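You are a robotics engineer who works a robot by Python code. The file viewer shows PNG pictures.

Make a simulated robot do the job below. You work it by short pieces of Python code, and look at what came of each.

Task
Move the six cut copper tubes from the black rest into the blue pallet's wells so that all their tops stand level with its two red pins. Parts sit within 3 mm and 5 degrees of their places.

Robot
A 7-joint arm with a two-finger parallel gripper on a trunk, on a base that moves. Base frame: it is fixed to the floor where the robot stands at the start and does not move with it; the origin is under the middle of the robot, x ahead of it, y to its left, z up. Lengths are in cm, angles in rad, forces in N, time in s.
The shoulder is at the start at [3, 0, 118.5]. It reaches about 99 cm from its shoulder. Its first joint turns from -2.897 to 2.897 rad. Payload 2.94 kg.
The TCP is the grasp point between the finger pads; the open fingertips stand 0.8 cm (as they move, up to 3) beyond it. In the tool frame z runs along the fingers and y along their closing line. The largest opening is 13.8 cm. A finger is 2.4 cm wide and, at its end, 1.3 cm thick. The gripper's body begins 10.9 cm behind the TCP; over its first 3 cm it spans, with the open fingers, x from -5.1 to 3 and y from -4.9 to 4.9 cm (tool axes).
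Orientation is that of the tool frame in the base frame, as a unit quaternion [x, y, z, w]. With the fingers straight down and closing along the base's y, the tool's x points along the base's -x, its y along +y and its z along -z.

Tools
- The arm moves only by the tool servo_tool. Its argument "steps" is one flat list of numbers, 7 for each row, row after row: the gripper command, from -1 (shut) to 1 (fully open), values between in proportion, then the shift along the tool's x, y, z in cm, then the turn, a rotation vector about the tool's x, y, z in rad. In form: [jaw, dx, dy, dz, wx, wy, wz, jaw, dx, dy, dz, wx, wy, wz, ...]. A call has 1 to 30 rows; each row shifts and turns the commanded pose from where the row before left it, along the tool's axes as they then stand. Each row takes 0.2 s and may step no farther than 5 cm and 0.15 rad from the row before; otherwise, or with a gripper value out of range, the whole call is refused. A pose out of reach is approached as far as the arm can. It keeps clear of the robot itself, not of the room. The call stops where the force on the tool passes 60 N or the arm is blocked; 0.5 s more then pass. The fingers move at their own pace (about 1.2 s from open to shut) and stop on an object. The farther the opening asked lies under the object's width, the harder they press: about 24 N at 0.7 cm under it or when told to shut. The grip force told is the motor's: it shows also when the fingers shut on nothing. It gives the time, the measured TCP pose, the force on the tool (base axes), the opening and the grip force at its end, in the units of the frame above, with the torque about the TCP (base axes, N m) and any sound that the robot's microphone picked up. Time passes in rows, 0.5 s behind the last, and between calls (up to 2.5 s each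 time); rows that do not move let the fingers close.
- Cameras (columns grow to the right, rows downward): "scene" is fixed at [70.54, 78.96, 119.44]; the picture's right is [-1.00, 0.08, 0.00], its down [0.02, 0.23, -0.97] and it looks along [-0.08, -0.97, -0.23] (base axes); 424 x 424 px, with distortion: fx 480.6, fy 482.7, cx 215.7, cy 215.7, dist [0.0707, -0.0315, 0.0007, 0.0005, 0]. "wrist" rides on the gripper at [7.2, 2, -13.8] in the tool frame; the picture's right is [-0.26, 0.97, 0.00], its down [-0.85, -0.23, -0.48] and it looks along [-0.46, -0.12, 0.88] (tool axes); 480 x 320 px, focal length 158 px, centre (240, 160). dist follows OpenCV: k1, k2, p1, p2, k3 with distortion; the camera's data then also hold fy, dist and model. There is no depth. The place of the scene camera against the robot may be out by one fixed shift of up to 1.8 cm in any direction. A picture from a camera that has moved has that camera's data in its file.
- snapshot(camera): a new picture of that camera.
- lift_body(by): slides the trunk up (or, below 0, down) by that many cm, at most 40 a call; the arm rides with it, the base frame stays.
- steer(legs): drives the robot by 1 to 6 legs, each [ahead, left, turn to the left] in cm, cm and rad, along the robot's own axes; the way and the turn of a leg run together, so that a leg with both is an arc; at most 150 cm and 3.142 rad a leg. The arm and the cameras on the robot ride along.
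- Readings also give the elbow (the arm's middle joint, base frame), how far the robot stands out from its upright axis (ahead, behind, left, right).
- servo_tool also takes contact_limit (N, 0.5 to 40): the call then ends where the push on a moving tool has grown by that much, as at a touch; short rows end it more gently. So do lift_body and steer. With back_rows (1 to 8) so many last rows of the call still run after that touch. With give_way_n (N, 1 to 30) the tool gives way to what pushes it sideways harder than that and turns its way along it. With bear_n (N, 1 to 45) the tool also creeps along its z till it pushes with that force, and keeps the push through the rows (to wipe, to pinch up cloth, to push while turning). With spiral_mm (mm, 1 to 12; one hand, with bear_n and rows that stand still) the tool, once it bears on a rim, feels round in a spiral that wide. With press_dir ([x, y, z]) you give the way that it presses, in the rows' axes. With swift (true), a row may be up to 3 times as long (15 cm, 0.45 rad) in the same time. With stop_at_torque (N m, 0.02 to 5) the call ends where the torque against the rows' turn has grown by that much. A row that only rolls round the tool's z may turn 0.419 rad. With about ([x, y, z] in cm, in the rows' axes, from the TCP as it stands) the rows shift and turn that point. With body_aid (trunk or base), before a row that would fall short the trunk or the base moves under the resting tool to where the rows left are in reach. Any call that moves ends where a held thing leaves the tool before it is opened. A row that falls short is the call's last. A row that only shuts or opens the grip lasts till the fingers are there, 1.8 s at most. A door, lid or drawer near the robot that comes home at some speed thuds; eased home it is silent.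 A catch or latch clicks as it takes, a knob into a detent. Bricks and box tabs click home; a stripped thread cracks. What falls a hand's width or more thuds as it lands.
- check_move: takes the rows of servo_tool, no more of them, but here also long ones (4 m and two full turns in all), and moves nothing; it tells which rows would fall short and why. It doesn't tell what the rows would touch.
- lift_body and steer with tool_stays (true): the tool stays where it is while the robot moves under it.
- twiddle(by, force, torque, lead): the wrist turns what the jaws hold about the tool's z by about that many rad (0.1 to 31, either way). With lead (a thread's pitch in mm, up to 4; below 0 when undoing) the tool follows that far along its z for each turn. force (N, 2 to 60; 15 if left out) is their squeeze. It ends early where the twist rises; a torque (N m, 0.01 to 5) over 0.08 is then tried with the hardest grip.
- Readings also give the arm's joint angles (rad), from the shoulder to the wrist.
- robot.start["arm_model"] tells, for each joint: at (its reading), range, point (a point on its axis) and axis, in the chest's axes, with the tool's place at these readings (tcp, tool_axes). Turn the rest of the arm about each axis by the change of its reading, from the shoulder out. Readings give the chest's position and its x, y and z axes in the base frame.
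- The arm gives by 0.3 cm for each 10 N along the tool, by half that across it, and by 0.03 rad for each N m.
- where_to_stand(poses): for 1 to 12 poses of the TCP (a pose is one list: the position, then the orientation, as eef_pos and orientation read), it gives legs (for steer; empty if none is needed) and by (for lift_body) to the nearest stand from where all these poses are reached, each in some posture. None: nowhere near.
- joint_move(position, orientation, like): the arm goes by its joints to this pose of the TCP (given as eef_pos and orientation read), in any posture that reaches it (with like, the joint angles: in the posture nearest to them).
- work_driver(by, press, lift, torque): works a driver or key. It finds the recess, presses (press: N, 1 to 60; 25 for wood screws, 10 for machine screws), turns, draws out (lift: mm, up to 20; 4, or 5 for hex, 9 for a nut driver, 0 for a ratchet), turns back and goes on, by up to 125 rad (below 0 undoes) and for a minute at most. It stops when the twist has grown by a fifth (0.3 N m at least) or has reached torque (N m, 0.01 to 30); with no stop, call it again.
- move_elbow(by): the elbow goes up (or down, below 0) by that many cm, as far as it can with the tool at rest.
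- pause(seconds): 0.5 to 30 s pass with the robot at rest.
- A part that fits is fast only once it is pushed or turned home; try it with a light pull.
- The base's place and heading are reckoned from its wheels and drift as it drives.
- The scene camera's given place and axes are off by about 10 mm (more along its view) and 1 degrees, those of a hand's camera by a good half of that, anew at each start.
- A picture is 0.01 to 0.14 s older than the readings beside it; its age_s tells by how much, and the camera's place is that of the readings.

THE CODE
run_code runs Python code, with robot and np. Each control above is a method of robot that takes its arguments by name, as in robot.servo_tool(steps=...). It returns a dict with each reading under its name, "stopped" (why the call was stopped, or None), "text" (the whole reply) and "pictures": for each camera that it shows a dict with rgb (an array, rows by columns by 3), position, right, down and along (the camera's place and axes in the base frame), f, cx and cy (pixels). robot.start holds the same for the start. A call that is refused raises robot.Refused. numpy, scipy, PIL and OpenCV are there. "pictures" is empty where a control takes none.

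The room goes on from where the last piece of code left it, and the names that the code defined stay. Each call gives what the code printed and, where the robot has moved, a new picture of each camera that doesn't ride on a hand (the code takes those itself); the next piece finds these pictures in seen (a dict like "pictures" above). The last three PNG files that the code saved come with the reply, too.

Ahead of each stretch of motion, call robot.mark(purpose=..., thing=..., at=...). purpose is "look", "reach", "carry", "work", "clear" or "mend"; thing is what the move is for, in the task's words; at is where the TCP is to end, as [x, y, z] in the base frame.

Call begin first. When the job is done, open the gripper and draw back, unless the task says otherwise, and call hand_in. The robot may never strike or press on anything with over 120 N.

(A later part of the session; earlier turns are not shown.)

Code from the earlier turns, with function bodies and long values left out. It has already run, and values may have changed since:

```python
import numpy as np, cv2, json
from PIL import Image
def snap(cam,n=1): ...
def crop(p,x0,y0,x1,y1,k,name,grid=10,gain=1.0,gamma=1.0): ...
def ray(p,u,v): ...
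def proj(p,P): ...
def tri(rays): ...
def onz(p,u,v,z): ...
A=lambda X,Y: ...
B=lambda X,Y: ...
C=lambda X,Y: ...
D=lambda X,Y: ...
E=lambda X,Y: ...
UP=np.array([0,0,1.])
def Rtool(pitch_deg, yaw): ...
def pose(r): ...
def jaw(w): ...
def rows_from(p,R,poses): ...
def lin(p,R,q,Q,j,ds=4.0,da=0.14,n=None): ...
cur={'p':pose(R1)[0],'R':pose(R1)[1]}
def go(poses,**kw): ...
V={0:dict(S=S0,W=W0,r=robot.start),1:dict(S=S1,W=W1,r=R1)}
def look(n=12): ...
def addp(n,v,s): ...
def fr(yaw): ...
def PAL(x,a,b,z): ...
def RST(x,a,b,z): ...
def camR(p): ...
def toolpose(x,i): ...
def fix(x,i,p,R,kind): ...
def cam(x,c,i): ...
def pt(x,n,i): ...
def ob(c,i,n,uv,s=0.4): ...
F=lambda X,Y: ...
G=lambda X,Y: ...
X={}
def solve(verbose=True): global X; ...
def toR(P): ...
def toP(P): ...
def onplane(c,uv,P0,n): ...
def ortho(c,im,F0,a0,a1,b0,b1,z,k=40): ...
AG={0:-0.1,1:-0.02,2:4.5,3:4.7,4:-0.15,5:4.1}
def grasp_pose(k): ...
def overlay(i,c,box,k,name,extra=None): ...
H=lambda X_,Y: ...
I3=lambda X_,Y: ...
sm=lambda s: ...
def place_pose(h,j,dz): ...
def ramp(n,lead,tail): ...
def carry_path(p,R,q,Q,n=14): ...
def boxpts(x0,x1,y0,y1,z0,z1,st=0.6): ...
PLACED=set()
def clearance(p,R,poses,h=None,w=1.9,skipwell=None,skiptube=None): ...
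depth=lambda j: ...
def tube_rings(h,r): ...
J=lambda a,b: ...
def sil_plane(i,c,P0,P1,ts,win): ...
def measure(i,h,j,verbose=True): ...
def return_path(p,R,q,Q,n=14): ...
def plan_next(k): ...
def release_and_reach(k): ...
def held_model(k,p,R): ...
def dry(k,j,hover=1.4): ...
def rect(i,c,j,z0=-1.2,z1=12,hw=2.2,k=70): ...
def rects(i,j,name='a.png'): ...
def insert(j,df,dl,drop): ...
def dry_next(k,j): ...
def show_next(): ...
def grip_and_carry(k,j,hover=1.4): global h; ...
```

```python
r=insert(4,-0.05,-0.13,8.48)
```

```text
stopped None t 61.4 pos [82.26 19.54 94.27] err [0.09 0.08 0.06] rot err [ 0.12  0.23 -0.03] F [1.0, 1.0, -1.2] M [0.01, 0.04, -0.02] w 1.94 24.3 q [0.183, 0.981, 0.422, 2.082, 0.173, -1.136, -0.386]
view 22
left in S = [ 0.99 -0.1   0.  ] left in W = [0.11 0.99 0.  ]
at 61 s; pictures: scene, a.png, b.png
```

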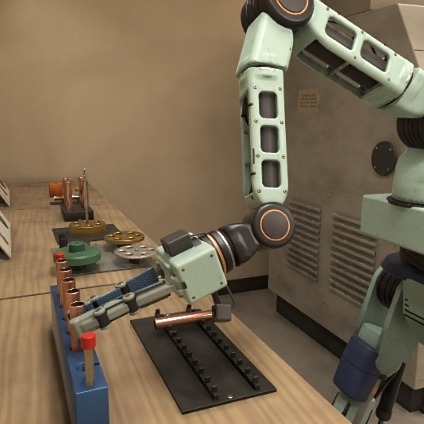

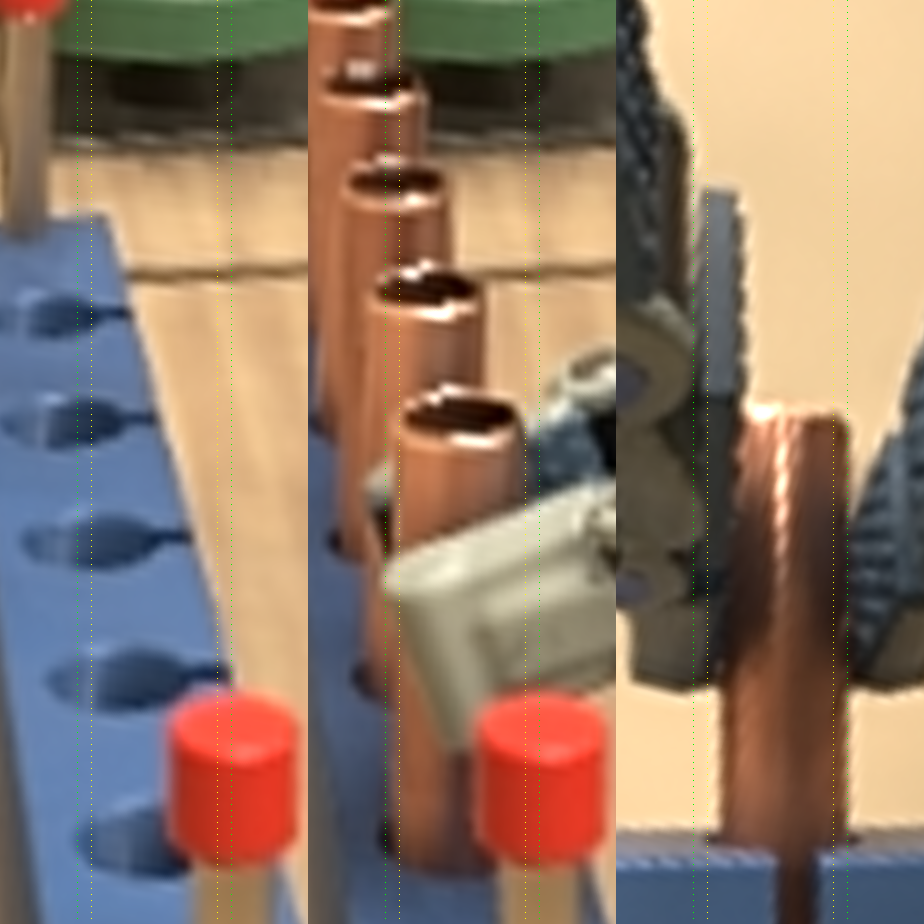

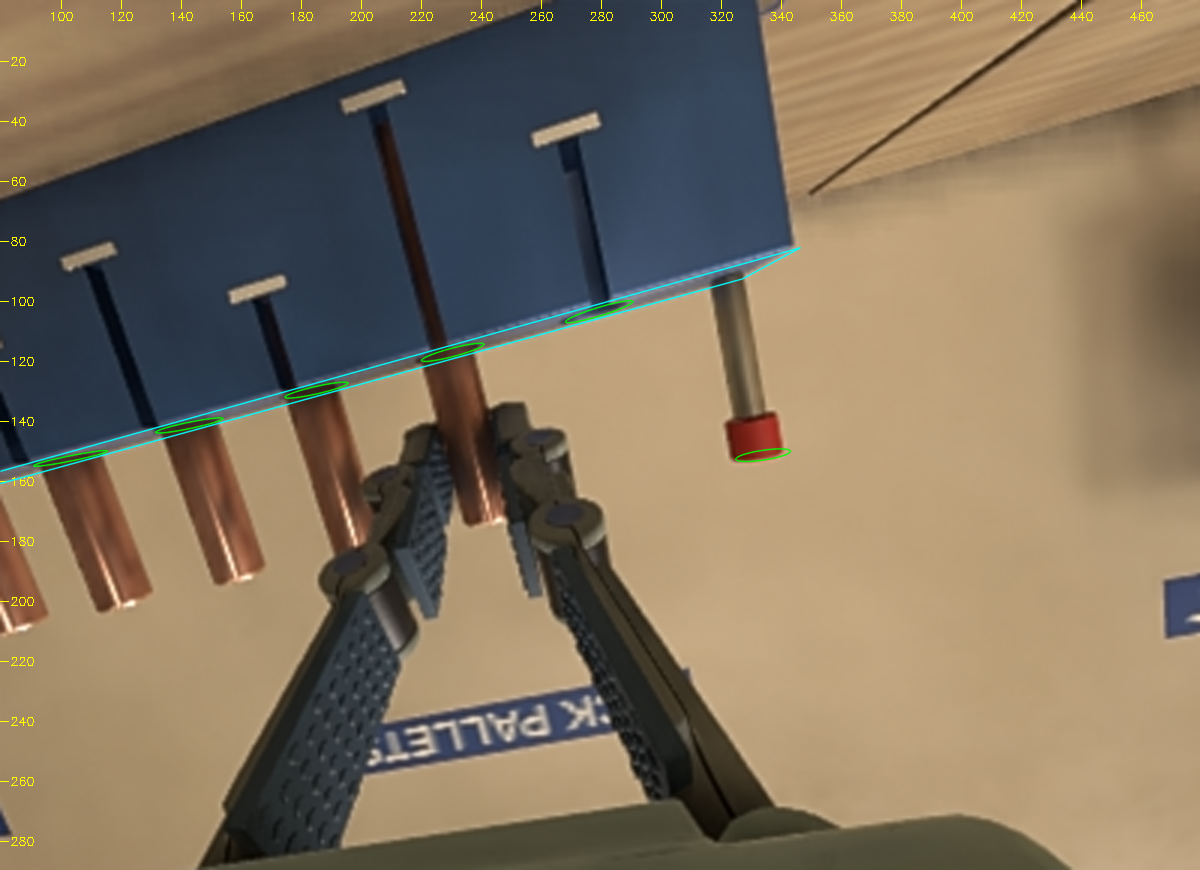

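```python
PLACED.add(4); AG[1]=0.05
if dry_next(1,None): r=release_and_reach(1); show_next()
```

```text
body [12.1 13.3 14.8 16.7 18.5 20.1 19.9 18.7 16.8 14.5 12.   9.6  8.3  8.1
  7.6  7.2]
cam [ 6.7  7.4  9.3 12.  14.6 17.  19.2 20.8 21.9 22.5 22.3 20.5 19.2 18.9
 18.4 17.3]
fing [ 0.5  1.9  4.2  6.6  8.8 10.4 10.1  9.3  8.3  7.2  6.   4.8  3.8  3.1
  1.7  0.5]
every row is in reach
3.0400463907456348
stopped None t 62.7 pos [77.   17.89 95.15] err [0.02 0.15 0.22] rot err [0.21 0.01 0.25] F [0.7, 1.4, -0.1] M [0.01, -0.02, 0.02] w 3.12 0.1 q [0.206, 0.885, 0.459, 2.264, 0.225, -1.155, -0.384]
view 23
stopped None t 65.8 pos [71.82  0.42 86.07] err [ 0.06  0.09 -0.12] rot err [ 0.08 -0.03 -0.08] F [0.6, 0.2, 0.7] M [0.0, 0.05, 0.03] w 3.7 0.1 q [-0.143, 1.031, -0.405, 1.426, 0.326, 1.108, -0.358]
view 24
at 66 s; pictures: scene, a.png, b.png, c.png
```

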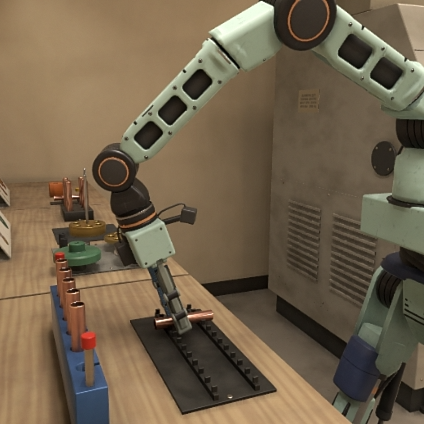

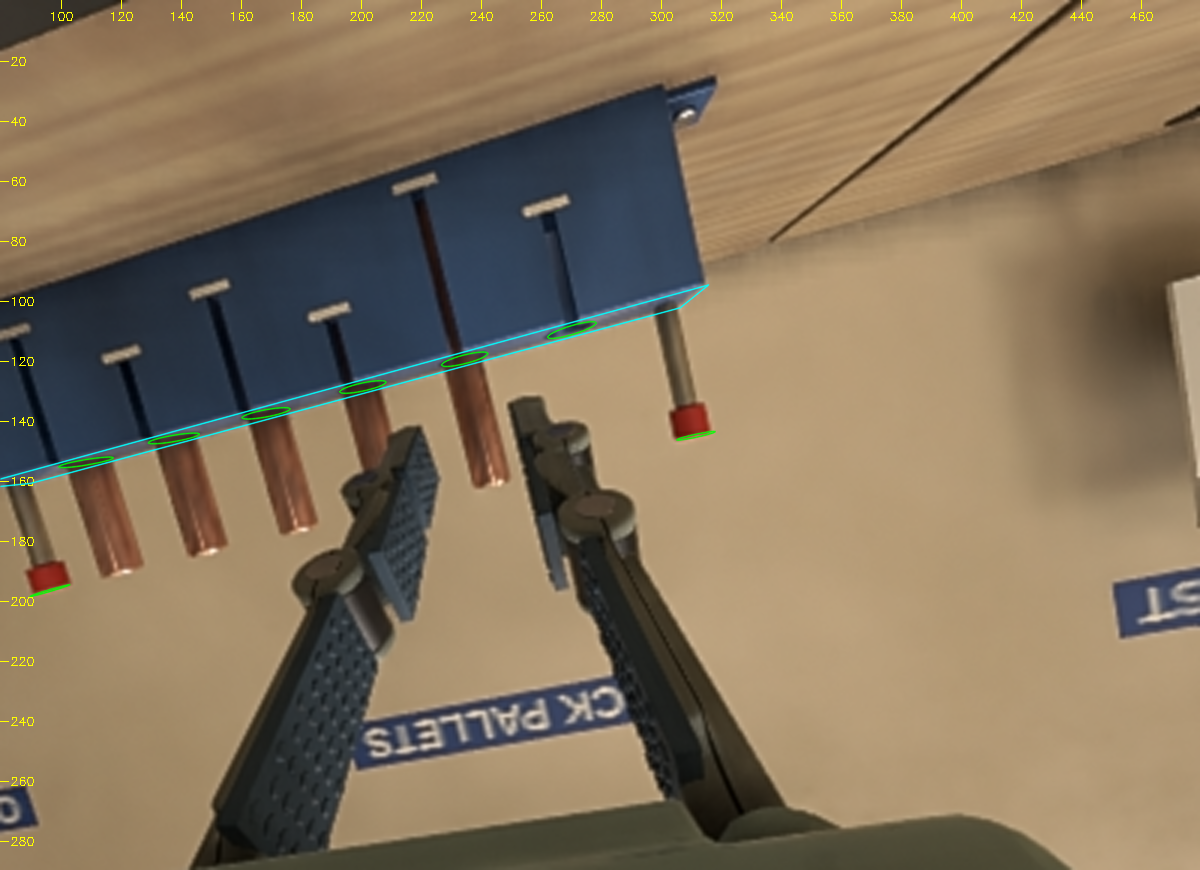

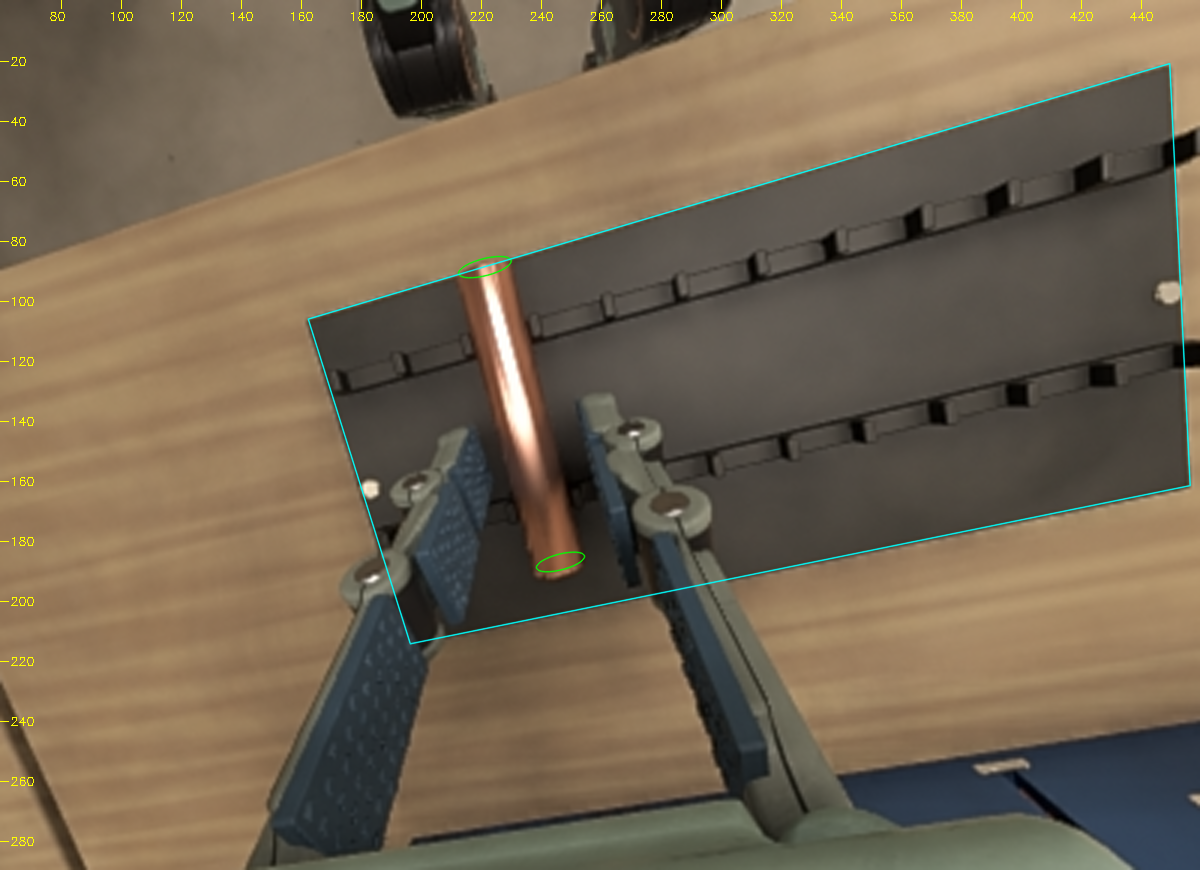

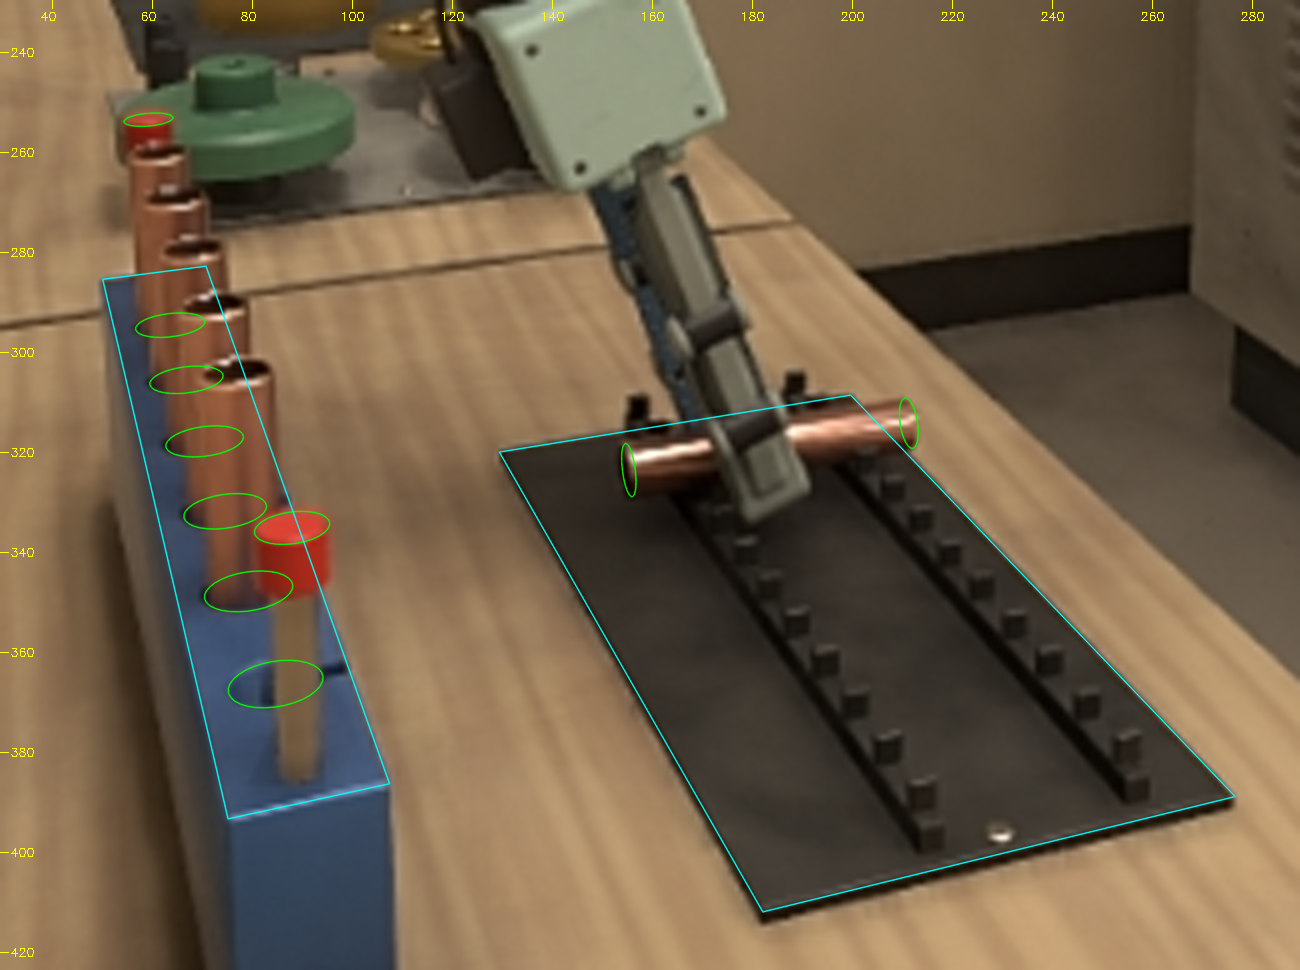

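```python
X['tl'][1]=10.57
hh=held_model(1,cur['p'],cur['R']); q,Q=place_pose(hh,5,1.4); rows=np.array(rows_from(cur['p'],cur['R'],carry_path(cur['p'],cur['R'],q,Q))).reshape(-1,7); mx=np.linalg.norm(rows[:,1:4],axis=1).max(); print(mx)
if mx<4.9 and dry(1,5): r=grip_and_carry(1,5)
```

```text
3.9235284240451462
body [ 7.4  8.3  9.7 11.7 13.7 15.3 16.6 17.4 17.5 16.6 15.3 13.8 12.8 12.5]
cam [17.9 19.1 20.6 22.2 23.2 23.4 22.5 21.2 19.4 17.3 14.9 12.3 10.9 10.8]
fing [1.1 2.9 4.9 6.9 8.7 9.9 7.8 5.7 4.1 3.2 2.1 1.3 1.1 1.2]
tube [1.7 3.3 4.6 5.6 6.5 7.3 6.4 5.7 5.4 4.2 1.9 0.7 0.6 0.5]
every row is in reach
stopped None t 66.5 pos [71.81  0.31 86.2 ] err [ 0.05 -0.02  0.01] rot err [-0.03 -0.05 -0.06] F [0.8, -0.1, 1.7] M [-0.03, 0.04, 0.01] w 1.9 23.8 q [-0.143, 1.03, -0.405, 1.426, 0.326, 1.11, -0.358]
stopped None t 69.8 pos [80.66 24.48 98.47] err [0.05 0.12 0.03] rot err [-0.01  0.2   0.15] F [-0.4, 0.2, -1.1] M [0.01, 0.01, -0.03] w 1.9 24.1 q [-0.36, 0.808, -0.038, 2.084, 0.347, -0.972, -0.061]
view 25
left in S = [ 0.99 -0.11  0.  ] left in W = [0.12 0.99 0.  ]
nominal drop 6.019326426298591
at 70 s; pictures: scene, a.png, b.png
```

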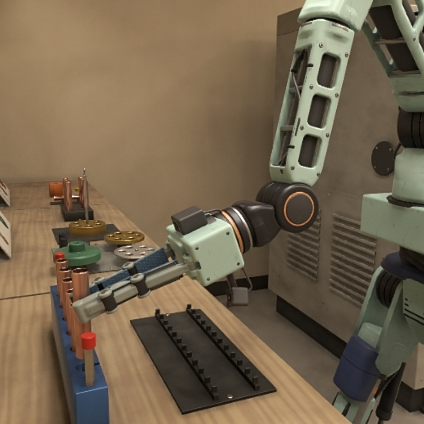

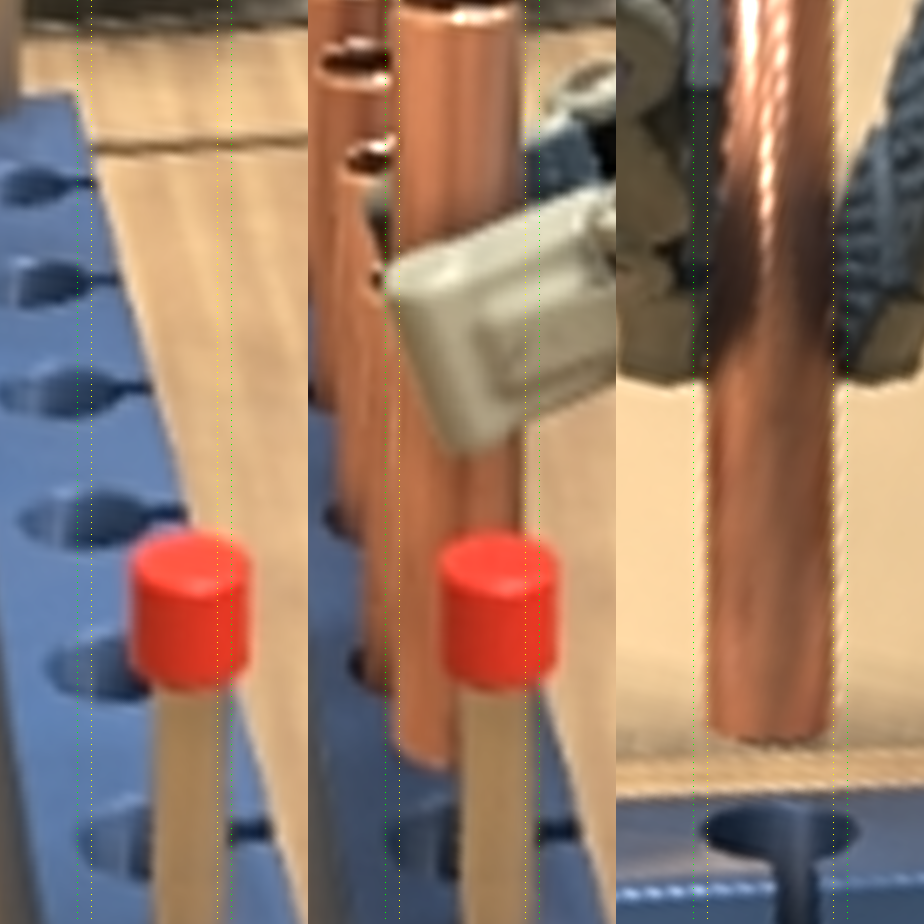

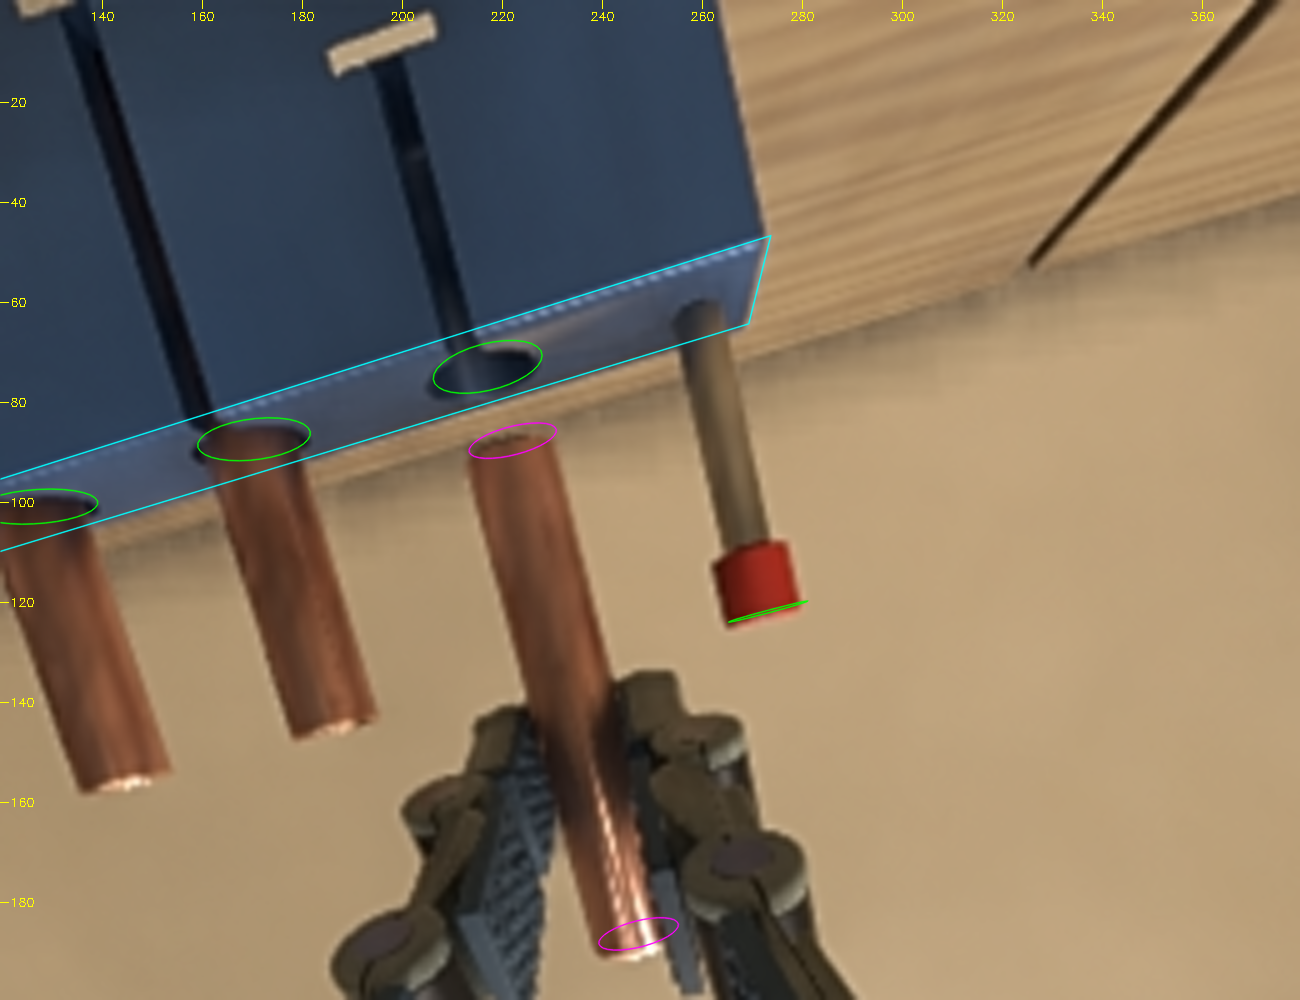

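```python
r=insert(5,-0.06,-0.14,6.06)
```

```text
stopped None t 72.7 pos [80.65 24.34 92.43] err [0.06 0.13 0.05] rot err [-0.01  0.2   0.15] F [-1.0, 0.0, 0.1] M [0.01, 0.05, 0.05] w 1.9 24.1 q [-0.353, 0.974, -0.033, 2.019, 0.328, -1.068, -0.023]
view 26
left in S = [ 0.99 -0.11  0.  ] left in W = [0.11 0.99 0.  ]
at 73 s; pictures: scene, a.png, b.png
```

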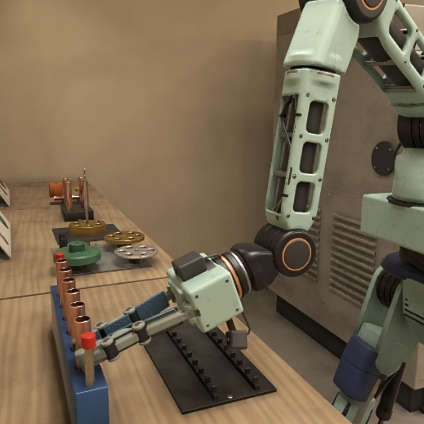

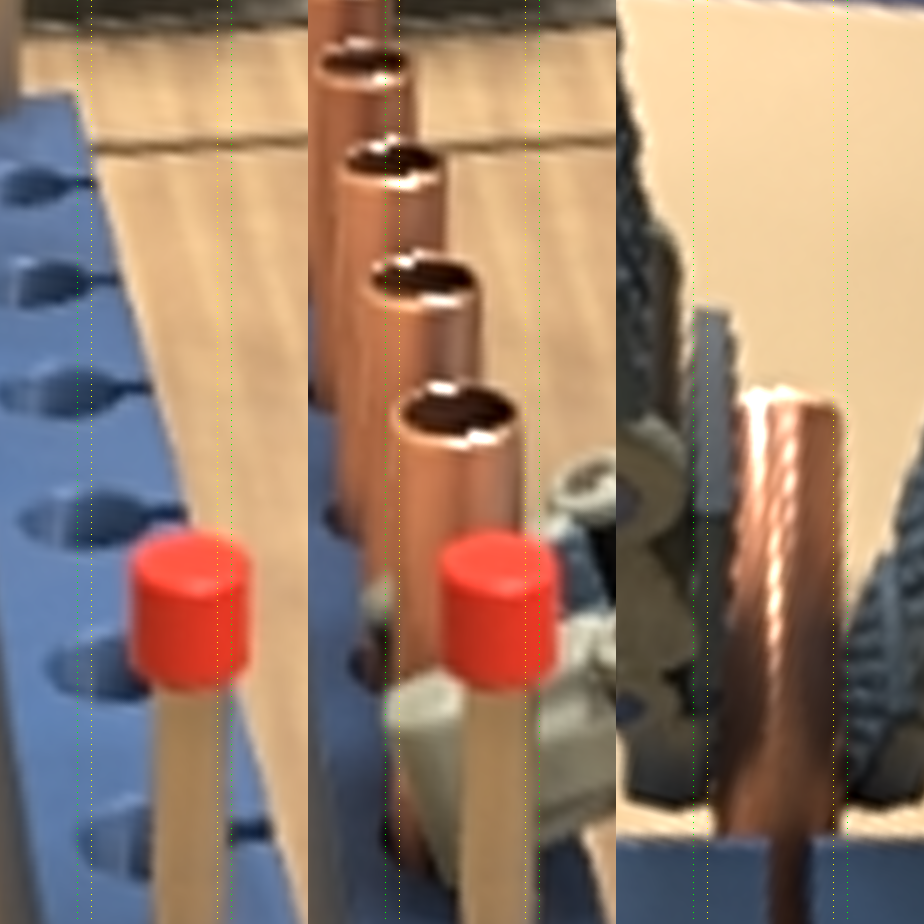

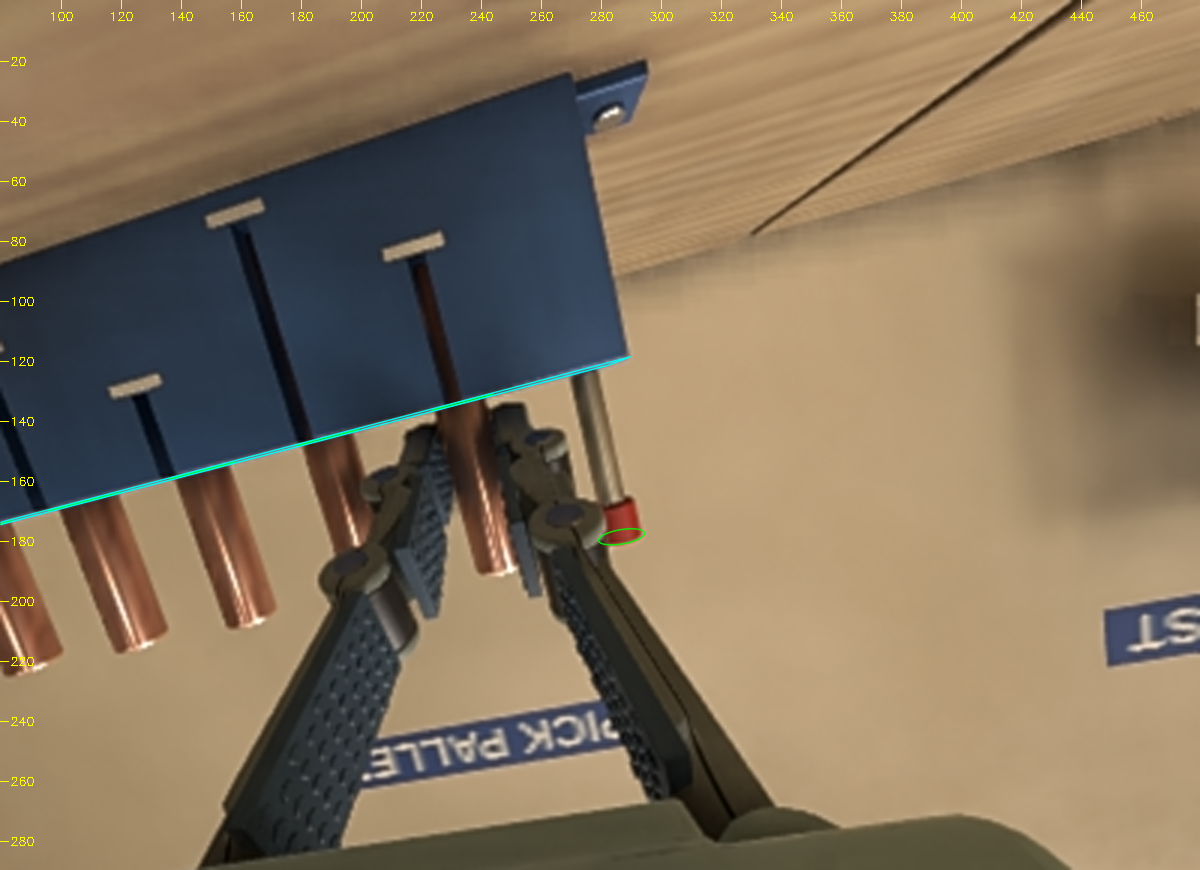

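```python
PLACED.add(5); f,l=fr(X['pal'][2]); p,R=cur['p'],cur['R']
path=[(p,R,jaw(3.0))]+[(p-a*f+z*UP,R,j) for a,z,j in [(2.5,0.7,jaw(3.0)),(5.5,2.0,jaw(3.0)),(8,4,jaw(3.0)),(10,6.5,1),(11.3,9,1),(12,11,1)]]
clearance(p,R,path,None,w=3.0); t=robot.check_move(steps=rows_from(p,R,path))['text']; print(t)
if 'every row' in t:
    robot.mark(purpose='clear',thing='copper tubes in the blue pallet',at=path[-1][0].tolist())
    r=go(path); look(16); i=max(V)
    cc=cam(X,'W',i); k=36
    bb,zz=np.meshgrid(19.5-(np.arange(39*k)+.5)/k,98-(np.arange(17*k)+.5)/k)
    P=PAL(X,0,0,0)+bb[...,None]*l+zz[...,None]*UP
    uv=(proj(cc,P.reshape(-1,3))-0.5).reshape(*bb.shape,2).astype(np.float32)
    o=np.clip(cv2.remap(V[i]['W']['avg'].astype(np.float32),uv[...,0],uv[...,1],cv2.INTER_CUBIC)*1.2,0,255).astype(np.uint8)
    for dz in(-.3,.3): o[int((98-X['pin'][1]-dz)*k),::4]=(0,255,0)
    Image.fromarray(o).save('a.png')
    th=np.linspace(0,2*np.pi,32); rings=[np.array([PAL(X,.9*np.cos(t),(j-2.5)*5+.9*np.sin(t),X['pin'][1]) for t in th]) for j in range(6)]
    overlay(i,'S',(35,240,125,400),7,'b.png',rings); crop(V[i]['W'],0,0,480,320,3,'c.png',grid=0)
```

```text
body [10.6 11.  11.9 13.4 15.6 18.1 20.4]
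cam [ 4.8  5.   5.9  7.4  9.6 12.1 14.4]
fing [ 0.2  0.4  1.7  4.3  6.7  9.1 10.9]
every row is in reach
stopped None t 74.8 pos [ 69.27  20.2  103.31] err [ 0.07 -0.25 -0.07] rot err [-0.19  0.37  0.2 ] F [-0.2, 1.0, -0.5] M [0.0, 0.0, 0.01] w 13.81 0.0 q [-0.431, 0.555, 0.01, 2.482, 0.44, -1.121, -0.054]
view 27
at 75 s; pictures: scene, a.png, b.png, c.png
```

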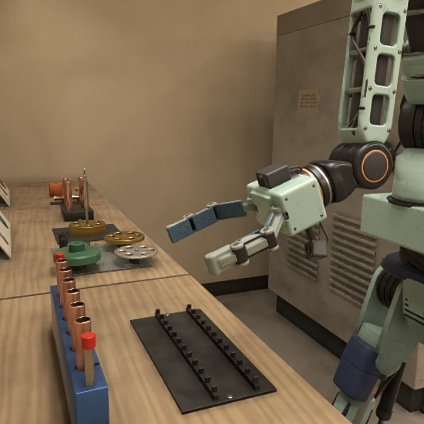

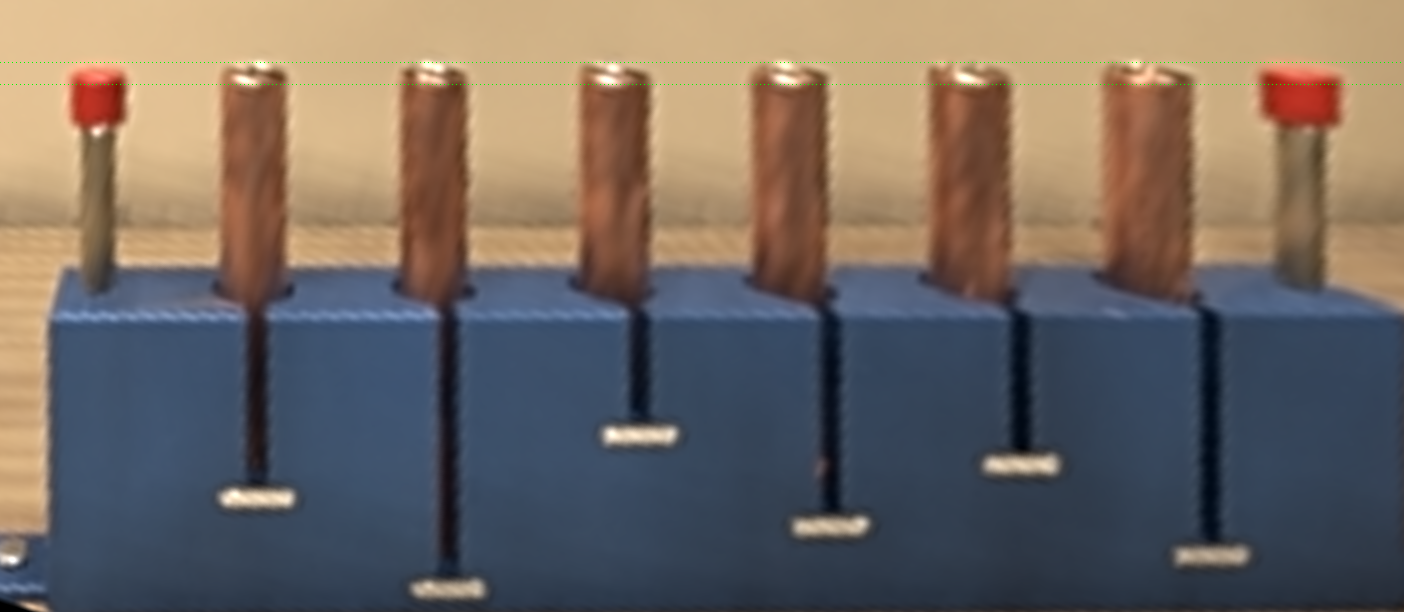

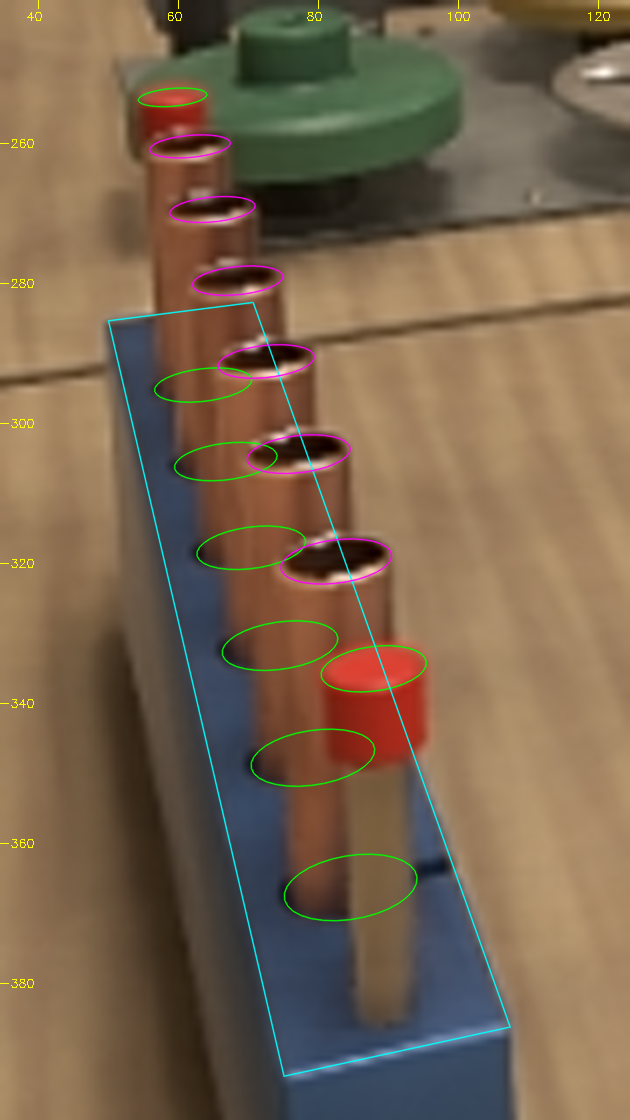

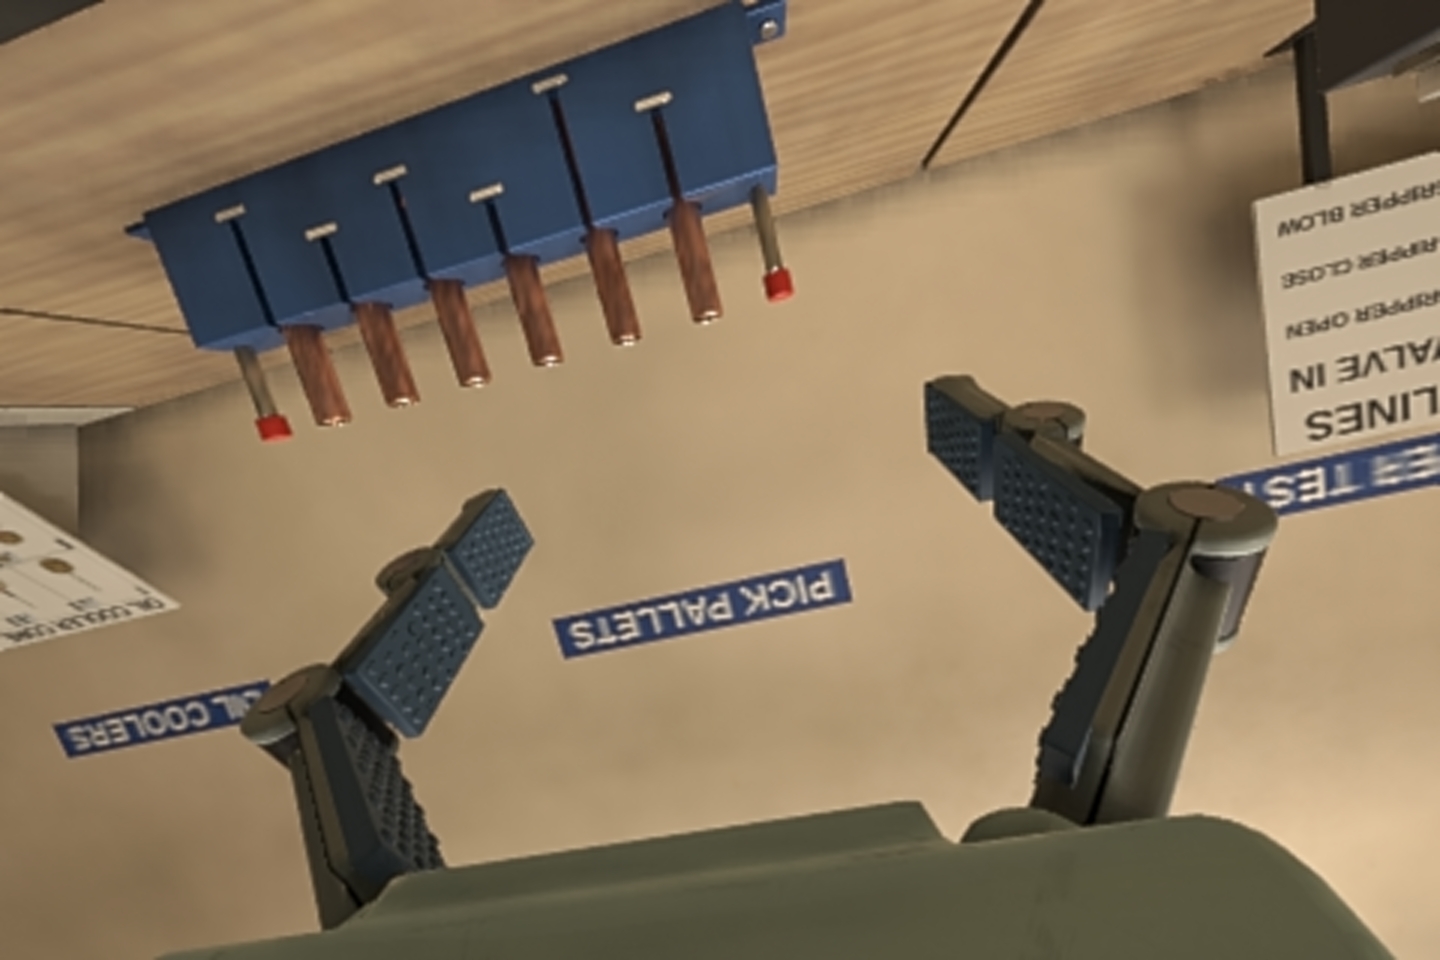

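Request:
hand_in()

```text
Handed in.
```

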